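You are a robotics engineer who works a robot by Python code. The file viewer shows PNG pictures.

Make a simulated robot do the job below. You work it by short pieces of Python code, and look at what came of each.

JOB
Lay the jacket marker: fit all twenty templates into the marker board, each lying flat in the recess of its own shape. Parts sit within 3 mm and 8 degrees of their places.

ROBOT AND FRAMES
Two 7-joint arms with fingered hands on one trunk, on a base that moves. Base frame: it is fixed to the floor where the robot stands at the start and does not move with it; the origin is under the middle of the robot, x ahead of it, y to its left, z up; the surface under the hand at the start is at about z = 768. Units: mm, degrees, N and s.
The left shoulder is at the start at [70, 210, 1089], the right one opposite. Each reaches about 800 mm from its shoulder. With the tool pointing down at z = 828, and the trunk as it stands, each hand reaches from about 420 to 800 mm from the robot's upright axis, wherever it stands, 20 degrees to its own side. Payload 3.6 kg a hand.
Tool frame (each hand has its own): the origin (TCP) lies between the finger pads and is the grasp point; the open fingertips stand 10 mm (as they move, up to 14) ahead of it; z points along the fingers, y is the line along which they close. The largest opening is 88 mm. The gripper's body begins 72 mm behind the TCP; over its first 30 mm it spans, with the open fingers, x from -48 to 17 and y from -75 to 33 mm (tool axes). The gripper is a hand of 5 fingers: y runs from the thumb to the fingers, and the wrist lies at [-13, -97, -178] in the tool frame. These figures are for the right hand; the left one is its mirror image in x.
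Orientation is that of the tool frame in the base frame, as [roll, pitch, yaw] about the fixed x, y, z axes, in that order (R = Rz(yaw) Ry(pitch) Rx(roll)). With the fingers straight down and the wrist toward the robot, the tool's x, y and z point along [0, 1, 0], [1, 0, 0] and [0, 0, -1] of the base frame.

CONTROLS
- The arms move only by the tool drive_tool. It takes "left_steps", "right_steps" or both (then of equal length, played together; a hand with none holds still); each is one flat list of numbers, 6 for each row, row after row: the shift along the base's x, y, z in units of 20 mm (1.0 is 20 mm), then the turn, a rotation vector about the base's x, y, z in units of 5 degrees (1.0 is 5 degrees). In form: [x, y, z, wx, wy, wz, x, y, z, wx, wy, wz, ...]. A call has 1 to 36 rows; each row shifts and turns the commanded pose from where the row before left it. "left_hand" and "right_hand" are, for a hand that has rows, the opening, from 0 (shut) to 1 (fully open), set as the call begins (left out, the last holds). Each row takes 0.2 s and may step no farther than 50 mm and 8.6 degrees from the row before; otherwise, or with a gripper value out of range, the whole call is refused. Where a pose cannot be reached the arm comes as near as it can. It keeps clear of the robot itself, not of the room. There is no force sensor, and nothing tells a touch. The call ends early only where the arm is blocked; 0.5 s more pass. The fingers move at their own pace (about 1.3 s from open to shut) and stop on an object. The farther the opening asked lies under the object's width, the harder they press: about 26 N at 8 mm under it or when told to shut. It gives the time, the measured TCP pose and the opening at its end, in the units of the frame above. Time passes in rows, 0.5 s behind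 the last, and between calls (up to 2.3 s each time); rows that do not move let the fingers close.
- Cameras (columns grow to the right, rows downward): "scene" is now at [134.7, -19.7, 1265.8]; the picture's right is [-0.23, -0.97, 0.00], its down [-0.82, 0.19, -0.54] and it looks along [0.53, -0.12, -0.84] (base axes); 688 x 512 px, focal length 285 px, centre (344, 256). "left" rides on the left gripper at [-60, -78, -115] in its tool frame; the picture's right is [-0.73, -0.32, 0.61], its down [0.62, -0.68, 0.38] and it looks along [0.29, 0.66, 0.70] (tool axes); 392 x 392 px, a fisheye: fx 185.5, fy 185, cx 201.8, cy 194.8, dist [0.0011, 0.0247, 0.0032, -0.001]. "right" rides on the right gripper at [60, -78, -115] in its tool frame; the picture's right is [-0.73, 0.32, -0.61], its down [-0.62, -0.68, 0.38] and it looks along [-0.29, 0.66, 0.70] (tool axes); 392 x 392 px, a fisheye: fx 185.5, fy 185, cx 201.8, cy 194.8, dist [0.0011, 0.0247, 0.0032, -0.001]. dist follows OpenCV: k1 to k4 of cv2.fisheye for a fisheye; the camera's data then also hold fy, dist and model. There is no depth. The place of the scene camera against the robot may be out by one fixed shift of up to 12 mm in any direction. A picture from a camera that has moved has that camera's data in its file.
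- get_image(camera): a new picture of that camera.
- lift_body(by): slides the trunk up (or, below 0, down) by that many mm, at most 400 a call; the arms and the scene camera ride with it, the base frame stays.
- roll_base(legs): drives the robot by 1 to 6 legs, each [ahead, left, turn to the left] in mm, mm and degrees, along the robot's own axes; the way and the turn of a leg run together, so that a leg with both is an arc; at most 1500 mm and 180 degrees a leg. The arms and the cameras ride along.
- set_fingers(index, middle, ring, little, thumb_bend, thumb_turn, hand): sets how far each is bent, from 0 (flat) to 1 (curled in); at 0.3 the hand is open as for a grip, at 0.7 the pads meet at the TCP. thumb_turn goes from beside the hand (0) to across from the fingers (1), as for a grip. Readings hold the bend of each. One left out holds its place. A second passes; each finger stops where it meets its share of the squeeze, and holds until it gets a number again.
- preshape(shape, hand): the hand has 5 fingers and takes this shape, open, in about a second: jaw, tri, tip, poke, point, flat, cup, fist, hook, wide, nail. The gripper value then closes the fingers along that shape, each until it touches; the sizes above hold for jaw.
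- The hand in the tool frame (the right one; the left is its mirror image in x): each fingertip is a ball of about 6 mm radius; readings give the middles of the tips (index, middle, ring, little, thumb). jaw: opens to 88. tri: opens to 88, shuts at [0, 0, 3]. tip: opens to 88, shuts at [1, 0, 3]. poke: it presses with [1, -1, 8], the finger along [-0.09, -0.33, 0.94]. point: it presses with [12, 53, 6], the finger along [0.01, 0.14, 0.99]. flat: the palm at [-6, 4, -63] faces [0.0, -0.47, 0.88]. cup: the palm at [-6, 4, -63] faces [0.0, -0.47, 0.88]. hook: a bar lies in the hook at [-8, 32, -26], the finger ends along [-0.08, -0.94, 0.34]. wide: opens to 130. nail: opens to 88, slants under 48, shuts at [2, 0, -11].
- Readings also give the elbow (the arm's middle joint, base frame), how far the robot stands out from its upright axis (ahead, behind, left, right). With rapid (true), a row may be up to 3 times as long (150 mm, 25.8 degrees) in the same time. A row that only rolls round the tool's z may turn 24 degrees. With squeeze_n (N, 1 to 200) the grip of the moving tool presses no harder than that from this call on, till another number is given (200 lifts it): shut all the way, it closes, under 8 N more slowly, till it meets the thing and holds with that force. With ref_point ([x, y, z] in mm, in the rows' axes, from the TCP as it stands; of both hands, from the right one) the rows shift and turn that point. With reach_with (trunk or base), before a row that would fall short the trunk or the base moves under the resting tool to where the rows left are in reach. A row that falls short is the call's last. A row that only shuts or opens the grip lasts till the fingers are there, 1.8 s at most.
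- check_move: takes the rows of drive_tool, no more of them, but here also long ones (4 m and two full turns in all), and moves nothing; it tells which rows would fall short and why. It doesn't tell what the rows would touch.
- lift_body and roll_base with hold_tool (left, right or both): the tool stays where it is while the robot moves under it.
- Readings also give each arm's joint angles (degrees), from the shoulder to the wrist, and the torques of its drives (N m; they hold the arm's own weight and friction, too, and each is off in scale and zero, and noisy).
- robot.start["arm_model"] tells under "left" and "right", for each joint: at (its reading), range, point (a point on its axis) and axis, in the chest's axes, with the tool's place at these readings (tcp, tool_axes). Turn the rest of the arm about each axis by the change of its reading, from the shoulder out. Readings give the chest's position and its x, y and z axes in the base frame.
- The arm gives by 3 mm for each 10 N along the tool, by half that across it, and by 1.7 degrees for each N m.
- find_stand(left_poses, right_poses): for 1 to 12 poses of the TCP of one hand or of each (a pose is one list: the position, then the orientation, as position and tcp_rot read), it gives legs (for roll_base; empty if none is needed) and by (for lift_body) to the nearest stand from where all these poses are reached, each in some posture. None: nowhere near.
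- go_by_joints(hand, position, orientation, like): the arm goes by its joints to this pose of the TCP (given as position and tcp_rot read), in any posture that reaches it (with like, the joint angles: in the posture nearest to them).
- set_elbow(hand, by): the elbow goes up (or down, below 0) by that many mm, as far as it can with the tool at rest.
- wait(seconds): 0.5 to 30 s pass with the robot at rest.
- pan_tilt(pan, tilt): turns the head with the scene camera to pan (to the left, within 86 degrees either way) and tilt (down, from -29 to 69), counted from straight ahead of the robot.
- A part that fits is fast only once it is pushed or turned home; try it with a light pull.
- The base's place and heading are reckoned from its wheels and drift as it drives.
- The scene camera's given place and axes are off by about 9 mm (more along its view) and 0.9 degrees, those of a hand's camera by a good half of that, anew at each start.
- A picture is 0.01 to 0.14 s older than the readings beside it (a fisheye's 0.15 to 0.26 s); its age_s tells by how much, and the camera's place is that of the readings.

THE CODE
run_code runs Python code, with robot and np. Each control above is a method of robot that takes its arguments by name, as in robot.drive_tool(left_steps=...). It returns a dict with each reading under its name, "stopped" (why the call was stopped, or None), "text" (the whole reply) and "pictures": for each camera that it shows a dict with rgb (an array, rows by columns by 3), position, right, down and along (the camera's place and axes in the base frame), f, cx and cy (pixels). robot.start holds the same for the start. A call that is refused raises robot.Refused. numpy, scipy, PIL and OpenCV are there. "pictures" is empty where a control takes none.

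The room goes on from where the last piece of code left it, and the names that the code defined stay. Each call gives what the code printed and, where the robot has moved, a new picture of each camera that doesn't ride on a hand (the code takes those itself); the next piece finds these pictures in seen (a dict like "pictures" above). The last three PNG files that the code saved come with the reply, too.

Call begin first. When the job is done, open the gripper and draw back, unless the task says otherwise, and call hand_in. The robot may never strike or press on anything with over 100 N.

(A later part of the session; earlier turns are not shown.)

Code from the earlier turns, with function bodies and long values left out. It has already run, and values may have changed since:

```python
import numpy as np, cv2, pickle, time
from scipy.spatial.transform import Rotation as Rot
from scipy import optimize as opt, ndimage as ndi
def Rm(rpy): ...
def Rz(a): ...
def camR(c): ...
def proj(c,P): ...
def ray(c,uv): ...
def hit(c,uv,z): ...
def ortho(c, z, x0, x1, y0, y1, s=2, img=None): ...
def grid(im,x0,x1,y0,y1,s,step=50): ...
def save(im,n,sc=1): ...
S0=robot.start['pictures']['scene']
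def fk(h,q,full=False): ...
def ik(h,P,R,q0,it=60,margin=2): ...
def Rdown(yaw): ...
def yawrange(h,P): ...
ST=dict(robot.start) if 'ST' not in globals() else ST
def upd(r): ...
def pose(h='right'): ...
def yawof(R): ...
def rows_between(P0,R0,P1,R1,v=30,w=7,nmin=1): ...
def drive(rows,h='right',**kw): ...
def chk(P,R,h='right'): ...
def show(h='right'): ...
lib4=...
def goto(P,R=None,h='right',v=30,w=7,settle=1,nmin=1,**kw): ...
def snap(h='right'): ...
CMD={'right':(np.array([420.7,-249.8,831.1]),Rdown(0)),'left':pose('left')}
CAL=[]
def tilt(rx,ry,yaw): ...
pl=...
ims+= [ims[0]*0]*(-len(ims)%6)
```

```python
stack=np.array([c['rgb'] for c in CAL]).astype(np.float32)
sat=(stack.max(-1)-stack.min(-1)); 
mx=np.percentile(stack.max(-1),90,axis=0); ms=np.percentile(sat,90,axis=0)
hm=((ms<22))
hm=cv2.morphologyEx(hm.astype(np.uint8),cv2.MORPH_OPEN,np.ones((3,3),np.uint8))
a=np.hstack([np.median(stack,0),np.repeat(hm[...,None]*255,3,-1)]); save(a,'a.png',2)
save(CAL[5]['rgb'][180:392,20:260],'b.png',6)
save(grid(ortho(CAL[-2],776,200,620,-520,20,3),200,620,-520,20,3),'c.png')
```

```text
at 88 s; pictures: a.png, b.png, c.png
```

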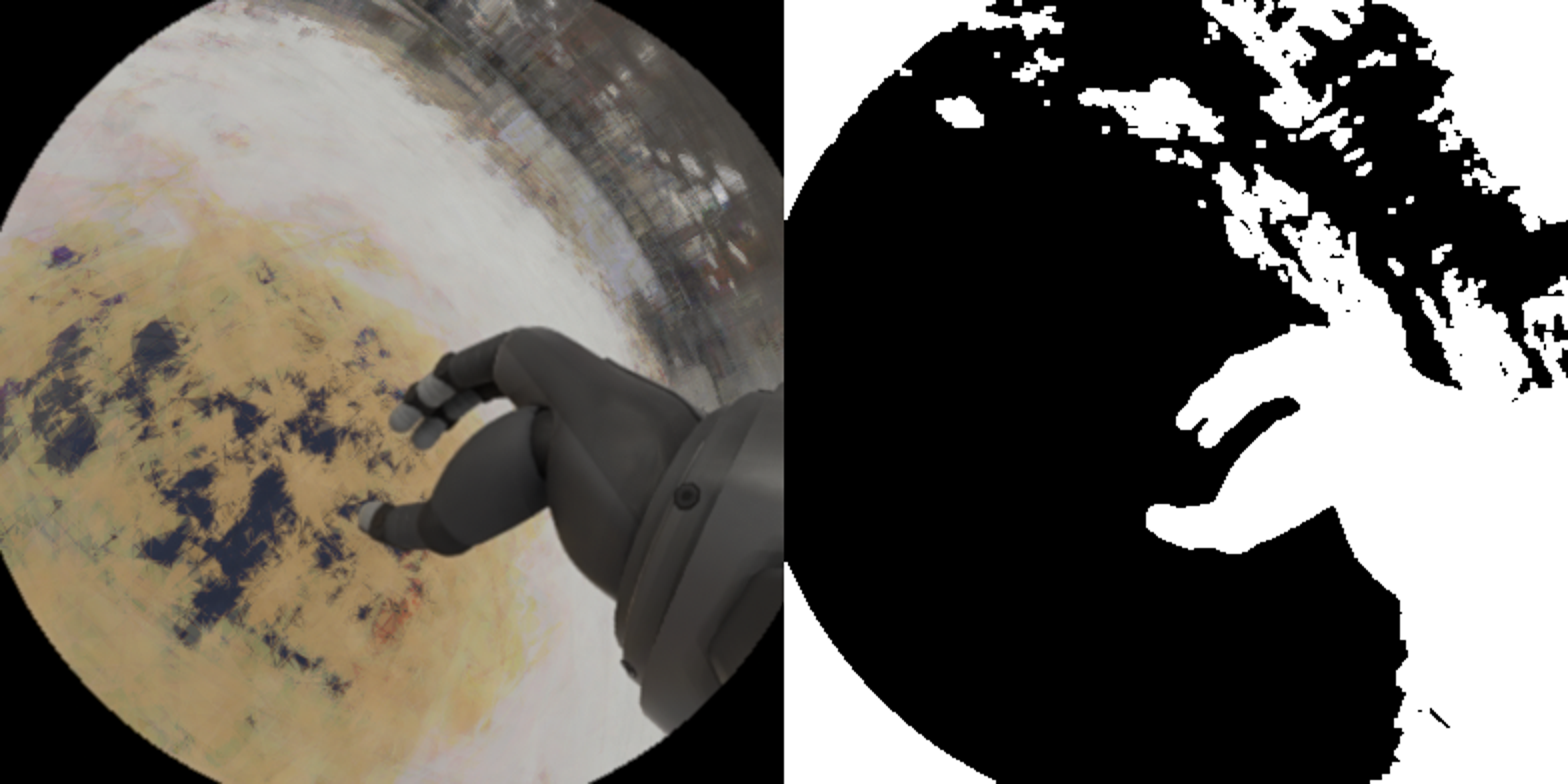

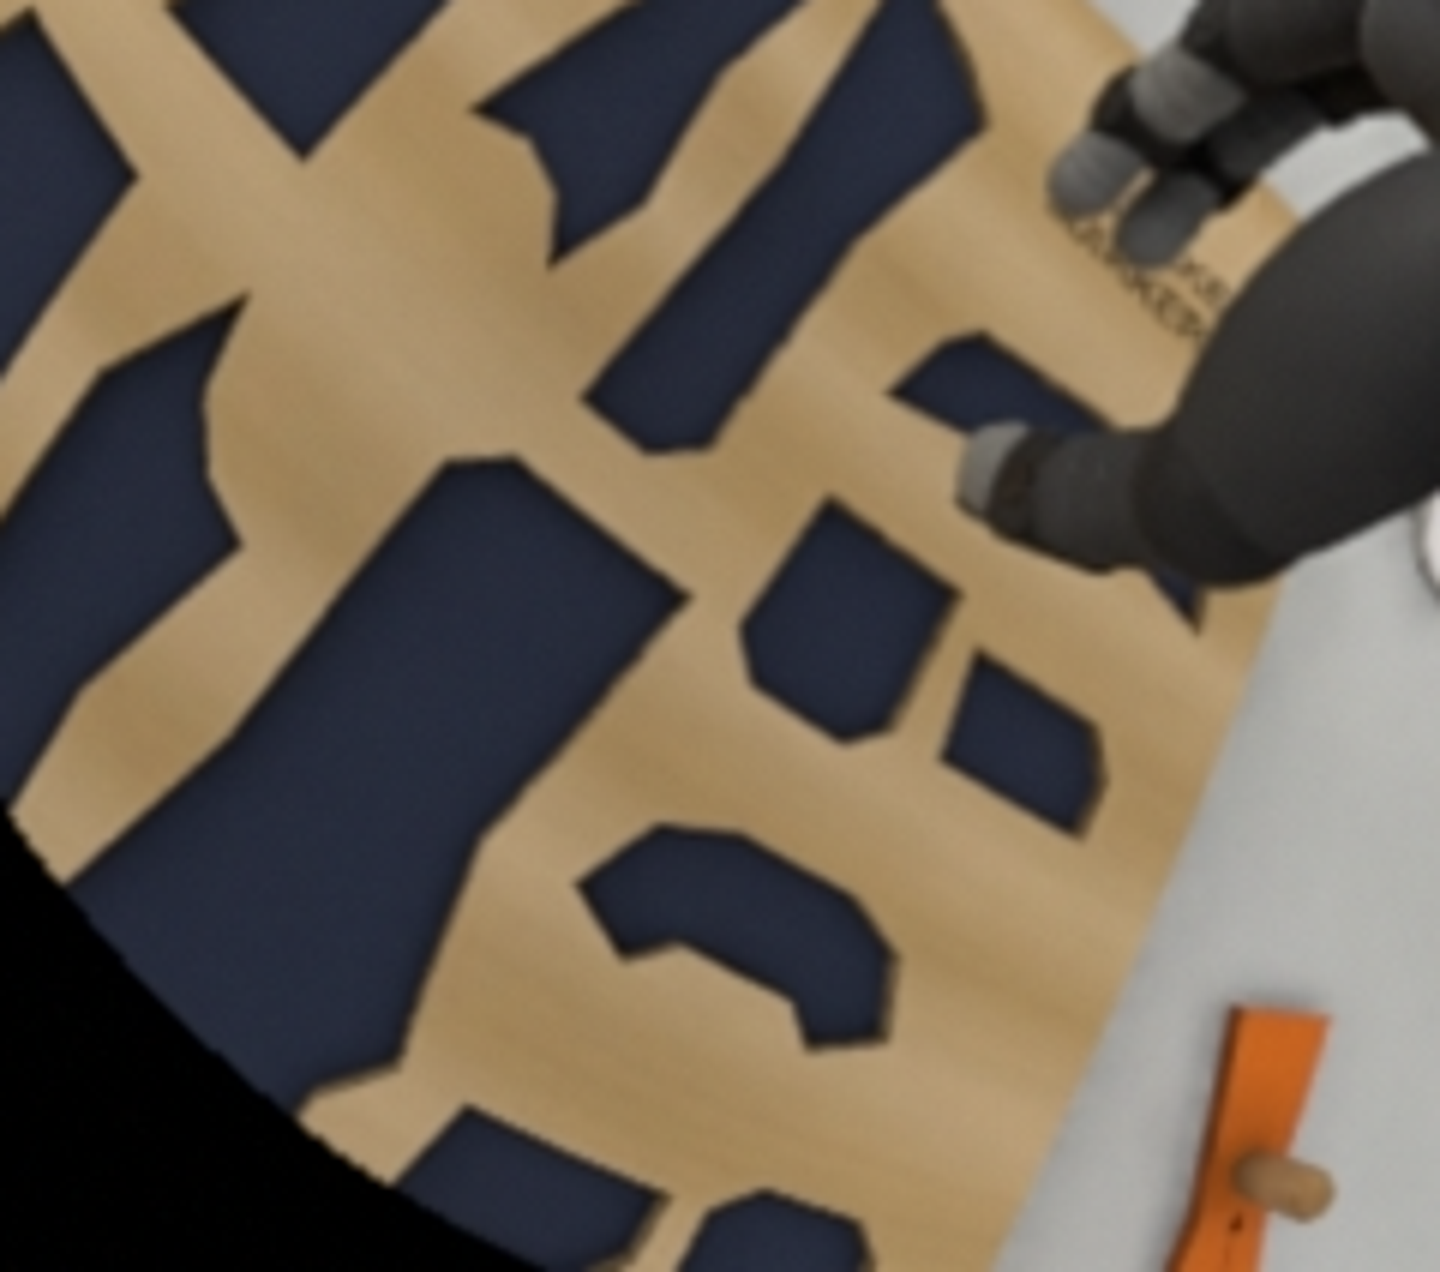

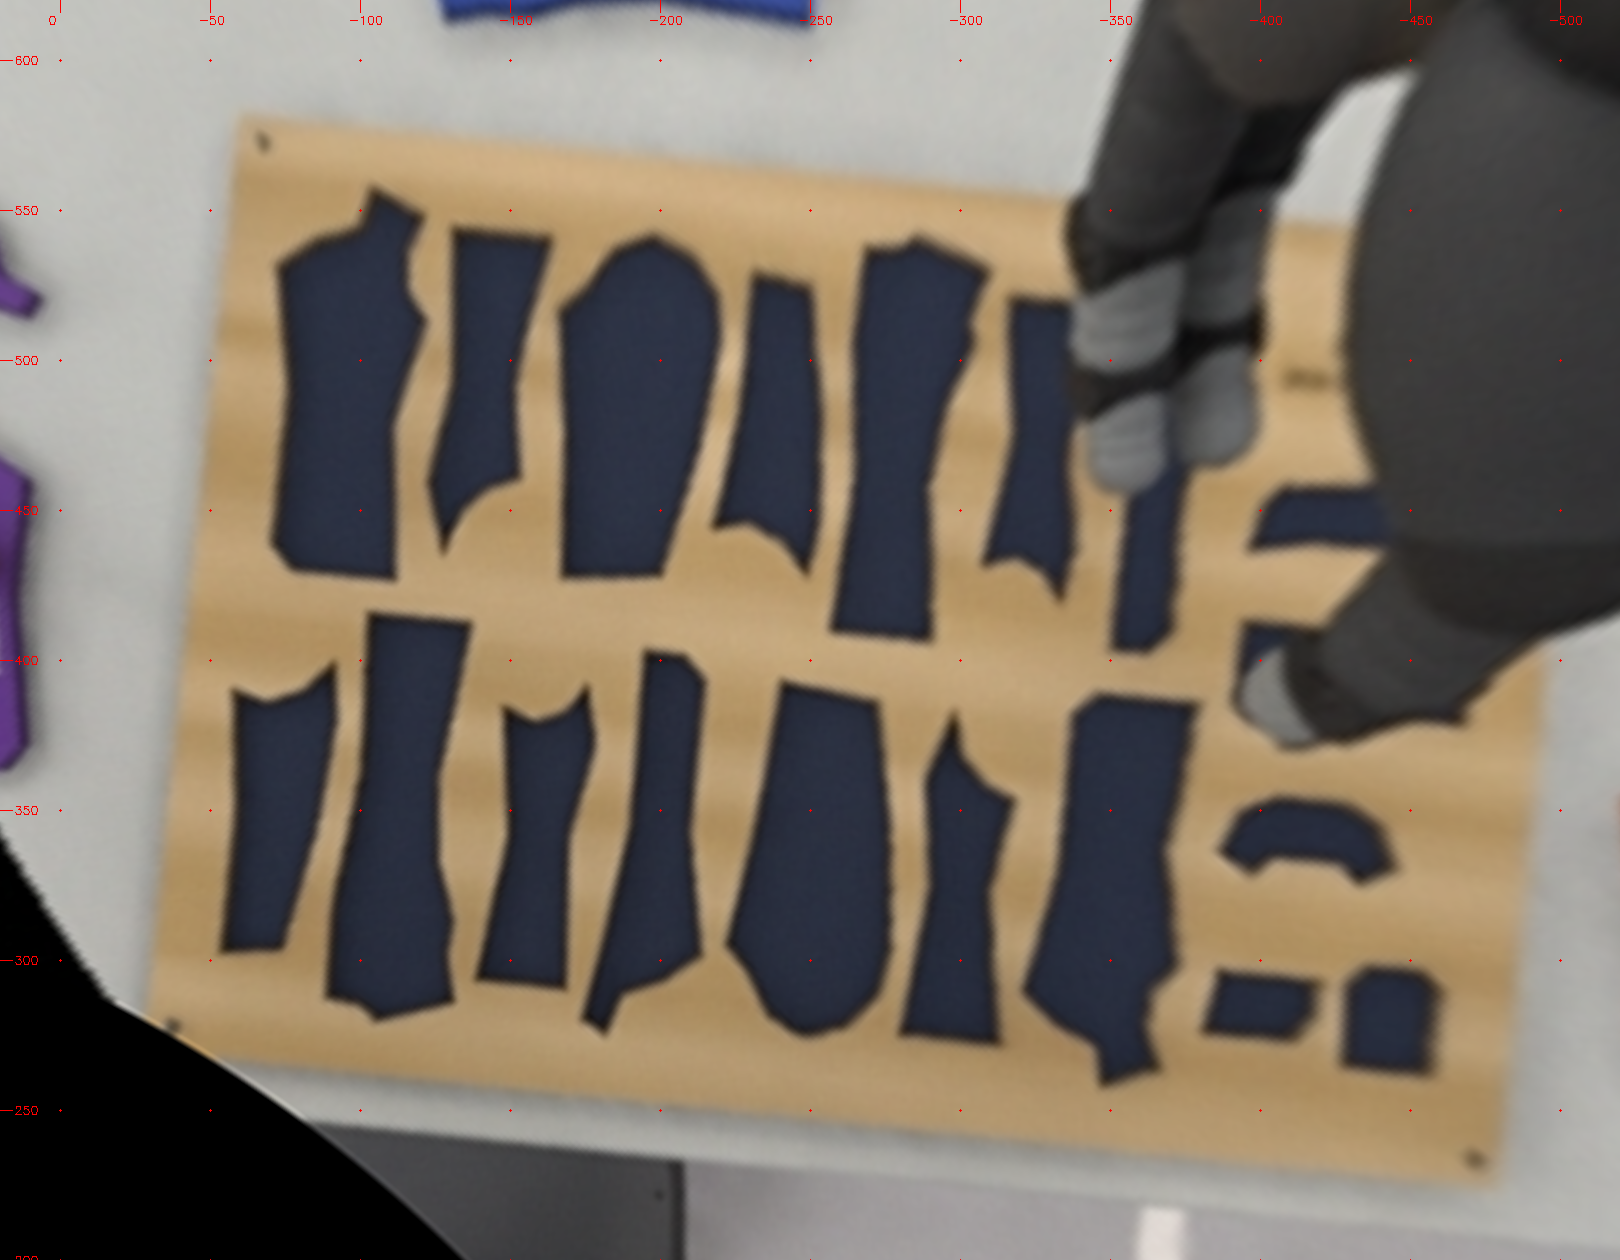

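```python
lib5 = r'''
from scipy.spatial import cKDTree
def samp(im,uv):
    uv=np.asarray(uv,float)
    if im.ndim==2: return ndi.map_coordinates(im,[uv[...,1],uv[...,0]],order=1,mode='nearest')
    return np.stack([ndi.map_coordinates(im[...,k],[uv[...,1],uv[...,0]],order=1,mode='nearest') for k in range(im.shape[2])],-1)
def edges(ch,thr=8,sig=0.7):
    gx=ndi.gaussian_filter(ch,sig,order=(0,1)); gy=ndi.gaussian_filter(ch,sig,order=(1,0)); m=np.hypot(gx,gy)
    M=m[1:-1,1:-1]; hor=np.abs(gx)[1:-1,1:-1]>=np.abs(gy)[1:-1,1:-1]
    a=np.where(hor,m[1:-1,:-2],m[:-2,1:-1]); b=np.where(hor,m[1:-1,2:],m[2:,1:-1])
    ok=(M>thr)&(M>a)&(M>=b); r,c=np.nonzero(ok)
    la,lb,lm=np.log(a[ok]+1e-3),np.log(b[ok]+1e-3),np.log(M[ok]+1e-3)
    d=0.5*(la-lb)/(la-2*lm+lb); h=hor[ok]
    uv=np.stack([c+1+d*h,r+1+d*~h],-1); g=np.stack([gx[r+1,c+1],gy[r+1,c+1]],-1)/M[ok][:,None]
    return uv,g,M[ok]
def iswood(c):
    R,G,B=c[...,0],c[...,1],c[...,2]
    return (R>85)&(G/(R+1)>0.72)&(G/(R+1)<0.92)&(B/(R+1)>0.38)&(B/(R+1)<0.76)
def isnavy(c):
    R,G,B=c[...,0],c[...,1],c[...,2]
    return (R<75)&(G<75)&(B<95)&(B>R-6)&(np.abs(G-R)<16)&(B-R<36)
def board_edges(c,mask=None):
    im=c['rgb'].astype(np.float32); uv,g,m=edges(im[...,0],12)
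    ok=iswood(samp(im,uv+2.2*g))&isnavy(samp(im,uv-3*g))
    if mask is not None: ok&=samp(mask.astype(np.float32),uv)<0.01
    return uv[ok],g[ok]
def movecam(c,x):
    d=dict(c); R=Rot.from_rotvec(x[3:6]).as_matrix()@camR(c)
    d['position']=np.array(c['position'])+x[:3]; d['right'],d['down'],d['along']=R.T; return d
def plane_pts(c,uv,g,z):
    p=hit(c,uv,z)[:,:2]; t=np.stack([-g[:,1],g[:,0]],-1)
    pt=hit(c,uv+0.5*t,z)[:,:2]-p; pn=(hit(c,uv+0.5*g,z)[:,:2]-p)*2
    n=np.stack([pt[:,1],-pt[:,0]],-1); n/=np.linalg.norm(n,axis=1,keepdims=True)
    s=(n*pn).sum(1); n*=np.sign(s)[:,None]
    return p,n,np.abs(s)
'''
open('lib5.py','w').write(lib5); exec(lib5)
lab,n=ndi.label(hm); HM=(lab==lab[280,350])|(lab==lab[385,5])|(lab==lab[3,3])
HM[:150,150:]=False; yy,xx=np.mgrid[:392,:392]
RING=np.hypot(xx-201.8,yy-194.8)>215
HM=ndi.binary_dilation(HM|RING,iterations=3)
for c in CAL: c['E']=board_edges(c,HM)
ZB=776
uv,g=board_edges(S0); p,nn,s=plane_pts(S0,uv,g,ZB); k=(p[:,0]>240)&(p[:,0]<580)&(p[:,1]<-30)&(p[:,1]>-480); MP,MN=p[k],nn[k]
def icp(c,E,MP,MN,z,gates=(25,15,10,6,4,3,2,2),prior=(6,0.02)):
    tree=cKDTree(np.c_[MP,MN*12]); uv,g=E; c0=c; x=np.zeros(6)
    for gate in gates:
        c=movecam(c0,x); p,n,s=plane_pts(c,uv,g,z); d,i=tree.query(np.c_[p,n*12]); r=((p-MP[i])*MN[i]).sum(1)
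        k=(d<gate*1.3+3)&(np.abs(r)<gate)&(s<5)&(ray(c,uv)[:,2]<-0.2)
        J=np.stack([((hit(movecam(c0,x+e),uv[k],z)[:,:2]-p[k])*MN[i[k]]).sum(1)/e.sum() for e in np.diag([.1,.1,.1,1e-3,1e-3,1e-3])],-1)
        w=1/s[k]/np.sqrt(1+(r[k]/(gate/3))**2); W=np.r_[[1/prior[0]]*3,[1/prior[1]]*3]
        x=x-np.linalg.lstsq(np.vstack([J*w[:,None],np.diag(W)]),np.r_[r[k]*w,W*x],rcond=None)[0]
    return movecam(c0,x),x,k.mean(),np.std(r[k]/s[k])
MP=MP+[0,-13]
for c in CAL:
    c['c'],x,f,sd=icp(c,c['E'],MP,MN,ZB,gates=(20,20,15,15,10,10,6,4,3,3,3)); print(len(c['E'][0]),x[:3],np.degrees(x[3:]),round(f,2),round(sd,2))
```

```text
1392 [ 2.   -3.05  6.61] [ 0.02 -0.25 -0.34] 0.99 0.23
1991 [-1.25  3.37  3.01] [ 0.15 -0.43 -0.26] 1.0 0.2
2135 [-3.06  7.72  2.39] [-0.02 -0.56 -0.3 ] 0.99 0.25
1839 [-3.47 11.84  2.03] [-0.01 -0.59 -0.36] 0.98 0.29
1472 [-6.65  9.55  2.91] [-0.14 -0.27 -0.44] 0.98 0.35
2040 [-4.89  5.5   3.55] [-0.2  -0.43 -0.49] 0.98 0.36
2235 [-3.    0.74  5.38] [ 0.01 -0.33 -0.25] 0.99 0.26
2068 [-1.71 -5.29  5.22] [ 0.09 -0.25 -0.44] 0.99 0.3
1518 [-3.12 -4.04  3.99] [ 0.    0.36 -0.5 ] 1.0 0.25
1661 [-4.45 -0.04  3.64] [ 0.18  0.01 -0.61] 0.99 0.29
1311 [-6.31  5.19  3.07] [ 0.22  0.25 -0.62] 0.97 0.37
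781 [-8.86  9.02  2.19] [-0.02 -0.02 -0.67] 0.94 0.41
1908 [-1.04  1.53  4.04] [ 0.16  0.5  -0.4 ] 0.99 0.39
2298 [ 1.33 -2.14  5.37] [ 0.06  0.26 -0.23] 0.99 0.4
2077 [ 0.77 -0.18  4.28] [ 0.38 -0.02 -0.11] 0.99 0.35
2192 [ 2.52 -1.3   4.6 ] [-0.12  0.1  -0.23] 0.99 0.29
2105 [-0.07 -1.77  4.62] [-0.2   0.   -0.35] 0.98 0.3
2205 [-5.09 -1.98  3.43] [ 0.44 -0.54 -0.26] 0.98 0.26
2909 [-9.12  3.5   1.99] [ 0.33 -0.65 -0.35] 0.98 0.39
2069 [-5.88  6.57  2.14] [ 0.18 -0.93 -0.34] 0.97 0.31
1731 [-2.94 -0.17  2.4 ] [ 0.35 -0.44 -0.2 ] 0.97 0.24
1314 [-6.26 -3.31  4.15] [ 0.69 -0.44 -0.19] 0.98 0.26
1732 [-8.02  4.94  1.93] [ 0.5  -0.62 -0.62] 0.98 0.37
2107 [-9.46  3.05  1.88] [ 0.42 -0.35 -0.3 ] 0.98 0.5
1894 [-7.08 -2.28  3.23] [ 0.44 -0.28 -0.13] 0.97 0.42
2125 [-7.2  -0.95  2.73] [ 0.09 -0.61 -0.39] 0.99 0.39
2218 [-7.19  0.32  0.55] [ 0.51 -0.61  0.12] 0.97 0.34
2265 [-3.86 -0.15  2.2 ] [ 0.27 -0.62 -0.48] 0.97 0.25
2596 [-3.7   2.1   2.32] [ 0.47 -0.24 -0.3 ] 1.0 0.23
2268 [-4.16  0.13  3.17] [ 0.38 -0.46 -0.2 ] 1.0 0.23
2299 [-4.41  2.53  3.23] [-0.03 -0.12 -0.34] 0.98 0.24
2388 [-4.06  1.35  1.4 ] [ 0.42 -0.35 -0.19] 1.0 0.26
2024 [-2.13  0.73 -0.08] [ 0.42 -0.41 -0.22] 1.0 0.21
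2042 [-2.61 -1.44  0.64] [ 0.03 -0.2  -0.34] 1.0 0.17
at 88 s; pictures: none, as the robot has not moved
```

```python
def mosaic(cams,z,x0,x1,y0,y1,s,masks=None,pw=6):
    acc=0;W=0
    xs=x1-np.arange(int((x1-x0)*s))/s; ys=y1-np.arange(int((y1-y0)*s))/s
    X,Y=np.meshgrid(xs,ys,indexing='ij'); P=np.stack([X,Y,np.full_like(X,z)],-1)
    for j,c in enumerate(cams):
        uv=proj(c,P).astype(np.float32)
        im=cv2.remap(c['rgb'].astype(np.float32),uv[...,0],uv[...,1],cv2.INTER_CUBIC)
        m=masks if not isinstance(masks,list) else masks[j]
        mm=np.clip(ndi.distance_transform_edt(np.pad(~m,1)) [1:-1,1:-1]/8,0,1).astype(np.float32)
        v=cv2.remap(mm,uv[...,0],uv[...,1],cv2.INTER_LINEAR)
        d=np.linalg.norm(P-c['position'],axis=-1); w=v*((c['position'][2]-z)/d*150/d)**pw
        acc=acc+im*w[...,None]; W=W+w
    return np.clip(acc/(W[...,None]+1e-12),0,255)
BX=(210,600,-510,-10); s=3
MO=mosaic([c['c'] for c in CAL],ZB,*BX,s,HM)
dark=(MO[...,0]<108)&(MO[...,0]>5)
cs,_=cv2.findContours(dark.astype(np.uint8),cv2.RETR_LIST,cv2.CHAIN_APPROX_NONE)
POLY=[]; vis=MO.astype(np.uint8).copy()
for cc in cs:
    A=cv2.contourArea(cc)/s/s
    if 400<A<8000:
        ap=cv2.approxPolyDP(cc,0.55*s,True)[:,0]
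        P=np.c_[BX[1]-ap[:,1]/s,BX[3]-ap[:,0]/s]
        if not(240<P[:,0].mean()<560 and -470<P[:,1].mean()<-45): continue
        if np.sum(P[:,0]*np.roll(P[:,1],-1)-P[:,1]*np.roll(P[:,0],-1))<0: P=P[::-1]
        POLY.append(P)
POLY.sort(key=lambda P:(P[:,1].mean()<-385 , -(P[:,0].mean()>410) if P[:,1].mean()>-385 else -round(P[:,0].mean()/40),-P[:,1].mean()) if False else (int(P[:,1].mean()<-385), -int(P[:,0].mean()>415) if P[:,1].mean()>-385 else -round(P[:,0].mean()/40),-P[:,1].mean()))
def drawpolys(vis,polys,BX,s,col=(255,0,0),num=True):
    for i,P in enumerate(polys):
        q=np.c_[(BX[3]-P[:,1])*s,(BX[1]-P[:,0])*s]
        cv2.polylines(vis,[(q*16).astype(np.int32)],True,col,1,cv2.LINE_AA,4)
        if num:
            for j,v in enumerate(q): cv2.circle(vis,(int(v[0]),int(v[1])),2,(0,255,0),-1)
            cv2.putText(vis,f'{i}:{len(P)}',(int(q[:,0].mean())-18,int(q[:,1].mean())),0,0.5,(255,255,255),1)
    return vis
save(drawpolys(vis,POLY,BX,s),'a.png'); save(MO,'b.png'); print(len(POLY))
```

```text
20
at 88 s; pictures: a.png, b.png
```

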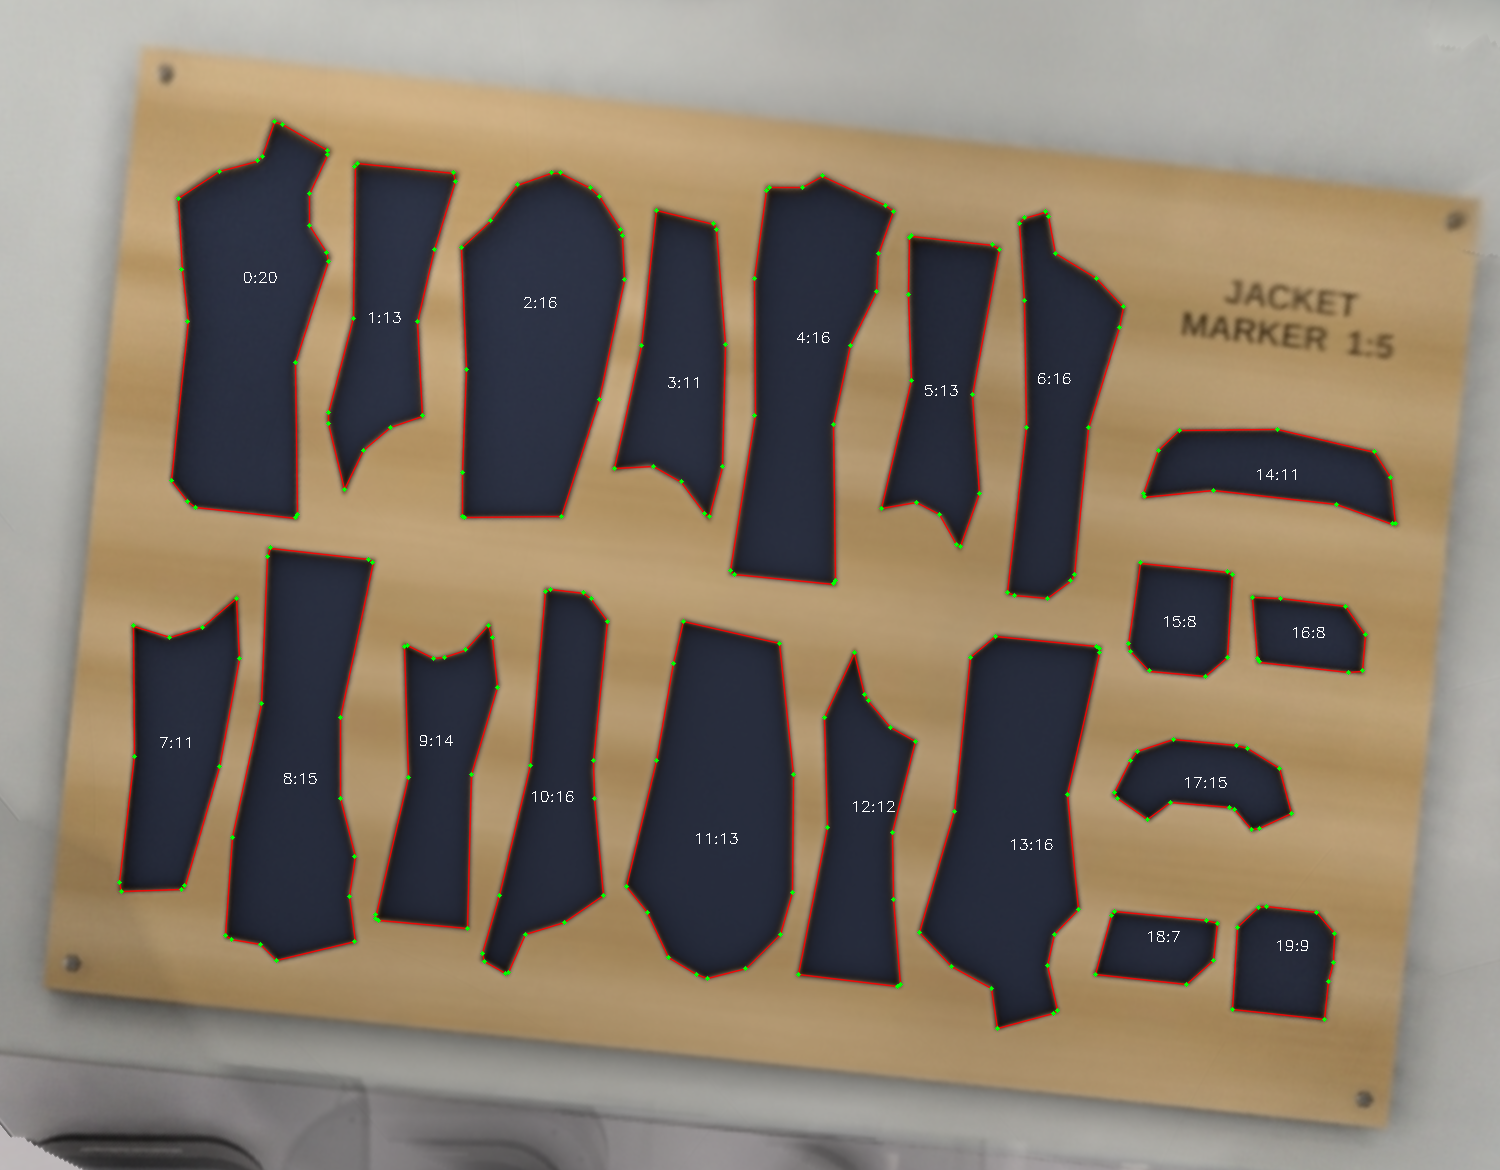

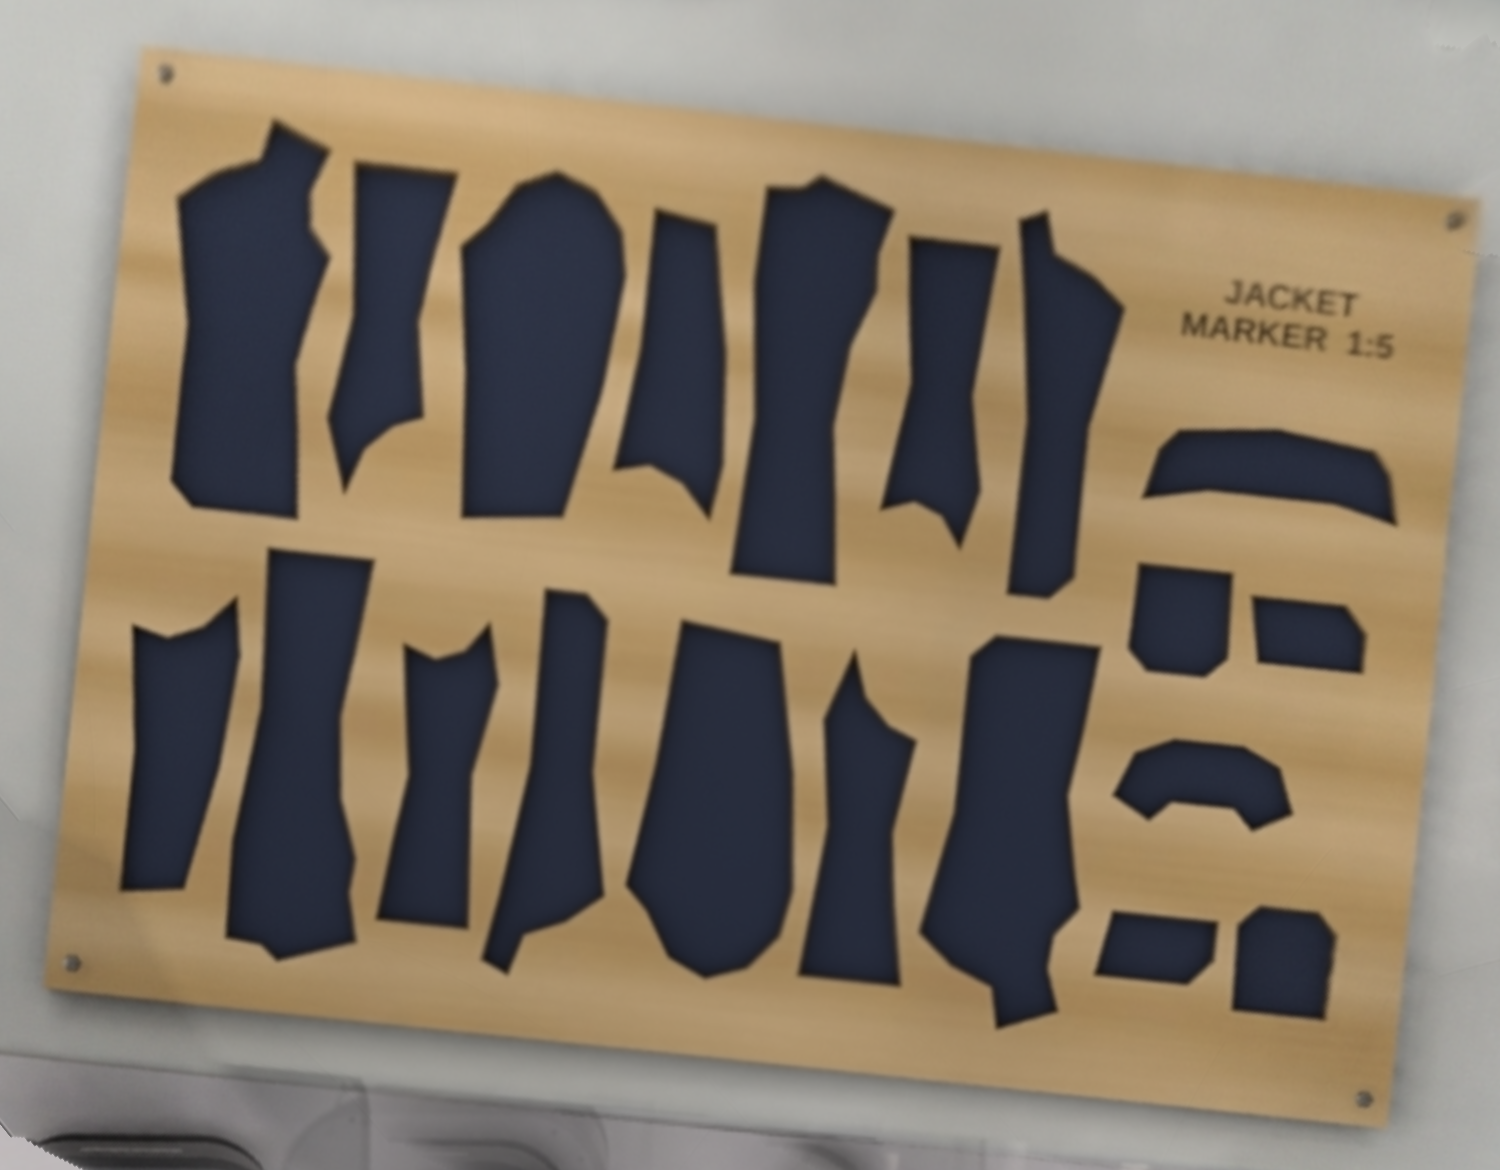

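```python
PX=[[(275,120),(330,150),(309,193),(309,227),(330,256),(296,362),(297,518),(193,507),(171,481),(188,321),(178,198),(217,172),(262,159)],
[(355,162),(457,173),(418,321),(423,416),(392,427),(364,449),(344,492),(328,418),(354,318)],
[(461,247),(490,221),(517,185),(556,171),(596,191),(622,231),(625,279),(603,390),(563,516),(462,517),(466,370)],
[(656,209),(716,224),(726,350),(722,466),(709,519),(682,482),(652,465),(613,469),(641,345)],
[(767,187),(802,187),(822,176),(894,210),(878,253),(877,291),(850,346),(833,425),(835,584),(731,573),(755,415),(754,279)],
[(909,236),(1000,246),(972,395),(980,492),(960,549),(941,514),(916,502),(881,509),(912,382)],
[(1020,220),(1047,211),(1055,254),(1095,277),(1124,307),(1088,428),(1074,577),(1048,598),(1007,594),(1027,427)],
[(133,625),(169,637),(203,627),(237,597),(239,658),(219,767),(184,889),(120,890),(134,756)],
[(269,548),(374,560),(340,717),(340,798),(355,857),(349,896),(355,941),(277,961),(260,944),(226,937),(233,838),(262,704)],
[(404,644),(436,659),(466,650),(490,623),(498,686),(471,774),(468,928),(376,918),(409,777)],
[(545,589),(586,593),(608,621),(593,770),(604,896),(565,922),(525,934),(508,974),(482,959),(531,765)],
[(683,621),(780,643),(793,774),(792,892),(780,935),(746,968),(706,979),(669,957),(647,912),(626,886),(657,761)],
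[(855,650),(866,697),(889,726),(917,741),(892,832),(901,986),(798,974),(828,827),(824,717)],
[(996,636),(1101,647),(1067,795),(1079,909),(1054,934),(1047,966),(1058,1012),(997,1028),(991,988),(951,966),(920,933),(955,811),(970,657)],
[(1143,497),(1158,450),(1179,430),(1278,430),(1375,451),(1391,477),(1397,525),(1337,505),(1213,490)],
[(1140,563),(1233,573),(1228,658),(1205,677),(1148,670),(1129,649)],
[(1252,597),(1346,606),(1366,634),(1363,672),(1258,661)],
[(1113,795),(1135,753),(1173,740),(1245,747),(1280,769),(1293,814),(1253,830),(1234,809),(1171,802),(1148,820)],
[(1113,911),(1218,922),(1214,961),(1187,984),(1095,975)],
[(1261,906),(1318,912),(1336,934),(1325,1020),(1232,1010),(1238,927)]]
POLY=[]
for a in PX:
    a=np.array(a,float); P=np.c_[600-a[:,1]/3,-10-a[:,0]/3]
    if np.sum(P[:,0]*np.roll(P[:,1],-1)-P[:,1]*np.roll(P[:,0],-1))<0: P=P[::-1]
    POLY.append(P)
lib6=r'''
import scipy.sparse as sp, scipy.sparse.linalg as spl
class Segs:
    def __init__(s,polys):
        s.V=np.vstack(polys); o=np.cumsum([0]+[len(p) for p in polys]); s.o=o
        s.a=np.arange(len(s.V)); s.b=np.concatenate([np.roll(np.arange(o[i],o[i+1]),-1) for i in range(len(polys))])
        s.pid=np.concatenate([[i]*len(p) for i,p in enumerate(polys)])
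        d=s.V[s.b]-s.V[s.a]; s.L=np.linalg.norm(d,axis=1); s.T=d/s.L[:,None]; s.N=np.c_[s.T[:,1],-s.T[:,0]]
        pts=[];ids=[]
        for i in range(len(s.V)):
            n=int(s.L[i]/0.7)+1; t=(np.arange(n)+.5)/n; pts.append(s.V[i]+t[:,None]*d[i]); ids+= [i]*n
        s.pts=np.vstack(pts); s.ids=np.array(ids); s.tree=cKDTree(np.c_[s.pts,s.N[s.ids]*6])
    def match(s,p,n):
        d,j=s.tree.query(np.c_[p,n*6]); i=s.ids[j]; q=p-s.V[i]
        return i,(q*s.N[i]).sum(1),(q*s.T[i]).sum(1),(n*s.N[i]).sum(1)
'''
open('lib6.py','w').write(lib6); exec(lib6)
# globals: wall depth, pixel bias, df, dcx, dcy
G=np.zeros(5); cams=[dict(c['c']) for c in CAL]
def withG(c,G): d=dict(c); d['f']=185.5*(1+G[2]); d['fy']=185.0*(1+G[2]); d['cx']=201.8+G[3]; d['cy']=194.8+G[4]; return d
def ba(iters,free,gate0=2):
    global POLY,G,cams
    for it in range(iters):
        S=Segs(POLY); nV=len(S.V); nC=len(cams); NP=6*nC+2*nV+5; H=np.zeros((NP,NP)); b=np.zeros(NP); allr=[];alltan=[]
        for ci,c in enumerate(cams):
            c=withG(c,G); uv,g=CAL[ci]['E']; p,n,s=plane_pts(c,uv,g,ZB); i,r,t,cs=S.match(p,n)
            tan=((p-c['position'][:2])*S.N[i]).sum(1)/(c['position'][2]-ZB); wall=np.maximum(tan,0)
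            r=r-G[0]*wall-G[1]*s
            k=(np.abs(r)<gate0*s)&(cs>0.9)&(t>1.5*s)&(t<S.L[i]-1.5*s)&(s<3)
            uv,p,s,i,r,t,wall,tan=uv[k],p[k],s[k],i[k],r[k],t[k],wall[k],tan[k]; N=S.N[i]; m=len(r)
            J=np.zeros((m,NP))
            for j,e in enumerate(np.diag([.1,.1,.1,1e-3,1e-3,1e-3])): J[:,6*ci+j]=((hit(movecam(c,e),uv,ZB)[:,:2]-p)*N).sum(1)/e.sum()
            u=t/S.L[i]
            for d in(0,1):
                J[np.arange(m),6*nC+2*i+d]=-(1-u)*N[:,d]; J[np.arange(m),6*nC+2*S.b[i]+d]=-u*N[:,d]
            J[:,-5]=-wall; J[:,-4]=-s
            for j,e in((2,1e-3),(3,.1),(4,.1)):
                G2=G.copy();G2[j]+=e; J[:,NP-5+j]=((hit(withG(c,G2),uv,ZB)[:,:2]-p)*N).sum(1)/e
            w=1/s/np.sqrt(1+(r/s/0.25)**2)/np.where(wall>0.15,2,1)
            J=sp.csr_matrix(J*w[:,None]); H+=(J.T@J).toarray(); b+=J.T@(r*w); allr.append(r/s); alltan.append(tan)
        damp=np.r_[np.tile([.01,.01,.01,10,10,10],nC),[0.1]*(2*nV),[1e-2 if f else 1e12 for f in free]]
        x=-np.linalg.solve(H+np.diag(damp),b)
        cams=[movecam(c,x[6*j:6*j+6]) for j,c in enumerate(cams)]
        V=S.V+x[6*nC:-5].reshape(-1,2); POLY=[V[S.o[j]:S.o[j+1]] for j in range(20)]; G=G+x[-5:]
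        allr=np.concatenate(allr); alltan=np.concatenate(alltan); print(it,len(allr),allr.std().round(3),G.round(4).tolist())
    for lo in np.arange(-1.5,1.5,0.25):
        k=(alltan>lo)&(alltan<lo+.25); print(lo,k.sum(),allr[k].mean().round(3),allr[k].std().round(3),end=' | ')
t0=time.time(); ba(5,[1,1,0,0,0]); print(time.time()-t0)
```

```text
0 55617 0.316 [-0.3191, -0.2133, 0.0, 0.0, 0.0]
1 56156 0.175 [-0.3268, -0.2567, 0.0, 0.0, 0.0]
2 56233 0.17 [-0.3163, -0.2702, 0.0, 0.0, 0.0]
3 56248 0.169 [-0.3104, -0.2747, 0.0, 0.0, 0.0]
4 56262 0.17 [-0.3074, -0.2765, 0.0, 0.0, 0.0]
-1.5 507 0.009 0.065 | -1.25 1188 0.007 0.076 | -1.0 2443 -0.01 0.077 | -0.75 4299 -0.011 0.085 | -0.5 7802 0.001 0.095 | -0.25 9307 0.021 0.101 | 0.0 10437 -0.037 0.133 | 0.25 8522 -0.091 0.208 | 0.5 5488 -0.046 0.269 | 0.75 3573 0.008 0.227 | 1.0 1785 -0.034 0.287 | 1.25 767 0.002 0.22 | 3.4632644653320312
at 88 s; pictures: none, as the robot has not moved
```

```python
ba(3,[1,1,1,1,1]); print()
Gfree=G.copy(); G[2:]=0; ba(4,[1,1,0,0,0]); print()
# nominal camera in tool
Tn=np.mean([c['R'].T@(c['position']-c['P']) for c in CAL],0); Rn=Rot.from_matrix([c['R'].T@camR(c) for c in CAL]).mean().as_matrix(); print(Tn,Rn.T)
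C0=np.array([400,-250,ZB])
def hres(x,key,full=False):
    Rw=Rot.from_rotvec(x[3:6]).as_matrix(); Rh=Rn@Rot.from_rotvec(x[10:13]).as_matrix(); Th=Tn+x[7:10]; out=[]
    for c,v in zip(CAL,cams):
        Rc=Rw@camR(v); Pc=C0+x[:3]+(1+x[6])*Rw@(v['position']-C0)
        Rt=Rc@Rh.T; Pt=Pc-Rt@Th
        P,R=(c['P'],c['R']) if key=='m' else (c['Pc'],c['Rc'])
        out.append(np.r_[Pt-P,Rot.from_matrix(Rt@R.T).as_rotvec(degrees=True)])
    out=np.array(out)
    return out if full else (out/[.8,.8,.8,.1,.1,.1]).ravel()
for key in'cm':
    sol=opt.least_squares(hres,np.zeros(13),args=(key,),x_scale=[1,1,1,.01,.01,.01,.01,1,1,1,.01,.01,.01]); x=sol.x
    sd=np.sqrt(np.diag(np.linalg.inv(sol.jac.T@sol.jac)))
    print(key,'world',x[:3],np.degrees(x[3:6]),'scale',x[6].round(4),'cam',x[7:10],np.degrees(x[10:]),'sd',sd[[0,1,2,7,8,9]],sd[6].round(4)); print(hres(x,key,True).std(0))
print(np.c_[hres(x,'m',True),hres(x,'c',True)])
```

```text
0 56265 0.17 [-0.3271, -0.2723, 0.0023, 0.8093, 0.2872]
1 56286 0.166 [-0.3374, -0.2696, 0.0029, 1.0269, 0.4059]
2 56287 0.166 [-0.3417, -0.2686, 0.003, 1.0942, 0.4581]
-1.5 507 0.028 0.066 | -1.25 1187 0.017 0.079 | -1.0 2466 -0.01 0.08 | -0.75 4269 -0.013 0.082 | -0.5 7821 -0.001 0.092 | -0.25 9250 0.021 0.098 | 0.0 10460 -0.035 0.13 | 0.25 8551 -0.084 0.203 | 0.5 5502 -0.047 0.262 | 0.75 3569 0.005 0.225 | 1.0 1776 -0.045 0.279 | 1.25 778 -0.018 0.213 | 
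0 55770 0.781 [-0.3702, -0.2676, 0.0, 0.0, 0.0]
1 56274 0.173 [-0.3814, -0.2733, 0.0, 0.0, 0.0]
2 56291 0.163 [-0.3493, -0.2747, 0.0, 0.0, 0.0]
3 56296 0.167 [-0.326, -0.2757, 0.0, 0.0, 0.0]
-1.5 510 0.004 0.069 | -1.25 1189 0.006 0.078 | -1.0 2443 -0.011 0.079 | -0.75 4301 -0.013 0.085 | -0.5 7802 0.0 0.095 | -0.25 9304 0.021 0.102 | 0.0 10438 -0.034 0.131 | 0.25 8534 -0.081 0.204 | 0.5 5466 -0.031 0.262 | 0.75 3580 0.024 0.224 | 1.0 1787 -0.015 0.281 | 1.25 784 0.022 0.217 | 
[  60.09  -78.18 -115.15] [[-0.73  0.32 -0.61]
 [-0.62 -0.68  0.38]
 [-0.29  0.66  0.7 ]]
c world [ 4.9   0.36 -2.33] [-0.04  0.08  0.66] scale 0.0421 cam [ 4.35 -0.96 -5.6 ] [ 0.16  0.36 -0.36] sd [0.2  0.2  0.83 0.21 0.21 0.84] 0.0012
[0.93 1.19 1.   0.2  0.18 0.14]
m world [ 4.75 -0.18 -3.62] [0.03 0.13 0.81] scale 0.042 cam [ 3.52 -0.81 -5.47] [ 0.26  0.17 -0.37] sd [0.2  0.2  0.83 0.21 0.21 0.84] 0.0012
[0.76 1.   0.68 0.11 0.13 0.11]
[[ 1.37 -1.4  -0.77 -0.03 -0.12 -0.07  2.17 -0.5  -0.77 -0.03 -0.02 -0.07]
 [-1.16  1.07  0.03  0.04  0.   -0.01  0.94  0.77 -1.37  0.14  0.1  -0.01]
 [-0.61  0.85  0.68  0.03  0.07 -0.02  0.69  0.65  0.08  0.13  0.17 -0.02]
 [-0.29  0.17  0.06  0.08  0.05 -0.01 -0.59 -0.53 -0.24  0.28  0.25 -0.01]
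 [ 0.44  0.34 -0.1   0.1   0.18  0.12 -0.16 -0.26 -1.4   0.2   0.38  0.02]
 [-0.72 -1.83 -0.   -0.11  0.05 -0.07  0.28 -4.23 -0.2  -0.11  0.05 -0.17]
 [ 1.05 -0.19 -0.29 -0.09  0.06 -0.09  0.95  1.11 -1.89 -0.09  0.06 -0.09]
 [ 0.94 -2.69  0.52 -0.05 -0.04 -0.02 -0.26 -1.39 -1.78 -0.05  0.06 -0.02]
 [-0.02  1.07 -0.83  0.05  0.14  0.1  -1.92  1.47 -1.73 -0.05  0.04  0.1 ]
 [-0.86 -0.05 -0.3   0.08 -0.11  0.09 -0.96  1.15 -0.7  -0.02 -0.21  0.09]
 [-0.39  0.91 -1.73  0.14 -0.06 -0.05  0.21  0.81 -1.13  0.04 -0.16  0.05]
 [ 1.57  0.8  -0.7   0.1   0.21  0.   -1.03 -2.2   0.6  -0.1   0.11  0.  ]
 [ 0.05  0.74  0.35  0.    0.09  0.01  0.35  0.94  0.25 -0.27  0.25 -0.09]
 [-0.23  1.03 -0.09 -0.11 -0.1   0.12 -0.43  0.83 -3.09 -0.03  0.18  0.12]
 [-0.63 -1.02  0.47  0.22 -0.14  0.02  0.27 -0.42 -0.13  0.24  0.22  0.12]
 [ 1.34 -0.45 -0.39 -0.09  0.    0.18  1.24 -1.25 -2.69 -0.16  0.07  0.08]
 [ 0.12  1.65  0.5  -0.04 -0.04  0.05 -0.28  0.15 -1.9  -0.18 -0.08 -0.05]
 [ 0.48 -1.76 -0.02  0.05  0.13 -0.    0.18 -1.96 -2.02 -0.16 -0.08 -0.  ]
 [-0.27  0.77 -0.6   0.05  0.18 -0.   -1.77 -1.03 -0.7  -0.17 -0.04 -0.  ]
 [-1.52 -1.03  0.03 -0.07 -0.2  -0.22 -0.22 -2.43  0.03 -0.19 -0.49 -0.32]
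 [ 0.43  0.3  -0.82  0.08  0.06 -0.05 -2.27 -1.7  -1.22  0.11 -0.08 -0.15]
 [-1.55 -0.9   0.13  0.14 -0.01  0.01 -2.05 -1.1  -0.67  0.25 -0.09  0.21]
 [ 0.34  1.43 -0.05  0.06 -0.06 -0.12  0.14  1.13  1.35  0.56  0.01 -0.22]
 [-0.68 -0.44  0.42  0.1   0.06 -0.1   0.62 -0.04 -0.58  0.43 -0.08  0.1 ]
 [ 0.16 -0.64  0.27 -0.1   0.14  0.07 -0.64 -0.64 -0.63 -0.08  0.05  0.27]
 [-0.28  1.26 -0.71 -0.14 -0.14 -0.08 -0.38 -1.34 -0.31  0.07 -0.07 -0.08]
 [ 0.23  0.06  0.38  0.08 -0.1   0.44 -0.27 -0.54 -0.32 -0.08 -0.25  0.44]
 [-0.1   0.24 -0.99 -0.09 -0.08 -0.11  0.3  -1.26 -1.89 -0.07  0.03 -0.05]
 [ 0.12  0.23  0.35  0.04 -0.11 -0.1  -0.38 -0.17 -1.45 -0.03 -0.34  0.19]
 [ 0.25 -0.14  0.62 -0.07 -0.03  0.01 -0.25 -0.84 -1.18  0.13 -0.05  0.02]
 [ 0.19 -0.12  0.58 -0.23  0.34 -0.14 -0.41 -0.62 -1.42 -0.15  0.46 -0.23]
 [ 1.13  0.1   0.02  0.05 -0.22  0.12 -0.57 -0.4  -1.08 -0.23 -0.2   0.04]
 [-0.39 -0.95  0.71  0.06 -0.3  -0.07 -1.19  0.35 -2.29 -0.29 -0.39  0.07]
 [-0.48  0.6   2.29 -0.36 -0.01 -0.01  0.62 -0.1  -0.11 -0.66 -0.11  0.19]]
at 88 s; pictures: none, as the robot has not moved
```

```python
Rw=Rot.from_rotvec(x[3:6]).as_matrix()
def simi(P): return C0+x[:3]+(1+x[6])*(P-C0)@Rw.T
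POLY=[simi(np.c_[P,np.full(len(P),ZB)])[:,:2] for P in POLY]
Rzonly=Rot.from_rotvec([0,0,x[5]]).as_matrix()
newc=[]
for v in cams:
    d=dict(v); d['position']=C0+x[:3]+(1+x[6])*Rzonly@(v['position']-C0); d['right'],d['down'],d['along']=(Rzonly@camR(v)).T; newc.append(d)
cams=newc; ZB=776+x[2]; C0=np.array([400,-250,ZB])
HE={'right':(Tn+x[7:10],Rn@Rot.from_rotvec(x[10:13]).as_matrix())}
def toolcam(c):
    d=dict(c); T,R=HE[c['cam']]; d['position']=T.copy(); d['right'],d['down'],d['along']=R.T; return d
def ballcirc(c,P,r):
    v=P-c['position']; v/=np.linalg.norm(v); a=np.cross(v,[0,0,1.]); a/=np.linalg.norm(a); b=np.cross(v,a); t=np.linspace(0,6.283,60)[:,None]
    return proj(c,P+r*(np.cos(t)*a+np.sin(t)*b))
def crop(im,u0,v0,u1,v1,sc,curves=(),cols=None):
    o=cv2.resize(np.ascontiguousarray(im[v0:v1,u0:u1]).astype(np.uint8),None,fx=sc,fy=sc,interpolation=cv2.INTER_CUBIC)
    for j,q in enumerate(curves):
        q=(np.asarray(q)-[u0,v0]+0.5)*sc-0.5
        cv2.polylines(o,[(q*16).astype(np.int32)],True,cols[j] if cols else (255,0,0),1,cv2.LINE_AA,4)
    return o
c=CAL[8]; tc=toolcam(c); print(c['tips'],ZB,HE)
med=np.median(stack[[5,8,9,10,11,3,4]],0)
tn=dict(tc); tn['position']=Tn; tn['right'],tn['down'],tn['along']=Rn.T
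save(crop(med,160,160,280,290,9,[ballcirc(tc,np.array(c['tips'][i]),6) for i in(0,1,4)]+[ballcirc(tn,np.array(c['tips'][i]),6) for i in(0,1,4)],[(255,0,0)]*3+[(0,0,255)]*3),'a.png')
MO=mosaic(cams,ZB,*BX,3,HM); save(drawpolys(MO.astype(np.uint8),POLY,BX,3),'b.png')
```

```text
[[7.0, 22.9, 3.1], [-6.9, 23.6, 3.3], [-21.3, -5.6, -45.9], [-30.8, -6.7, -52.5], [-0.4, -24.0, 2.3]] 772.3819631374527 {'right': (array([  63.61,  -78.99, -120.62]), array([[-0.72, -0.63, -0.29],
       [ 0.33, -0.68,  0.66],
       [-0.61,  0.38,  0.69]]))}
at 88 s; pictures: a.png, b.png
```

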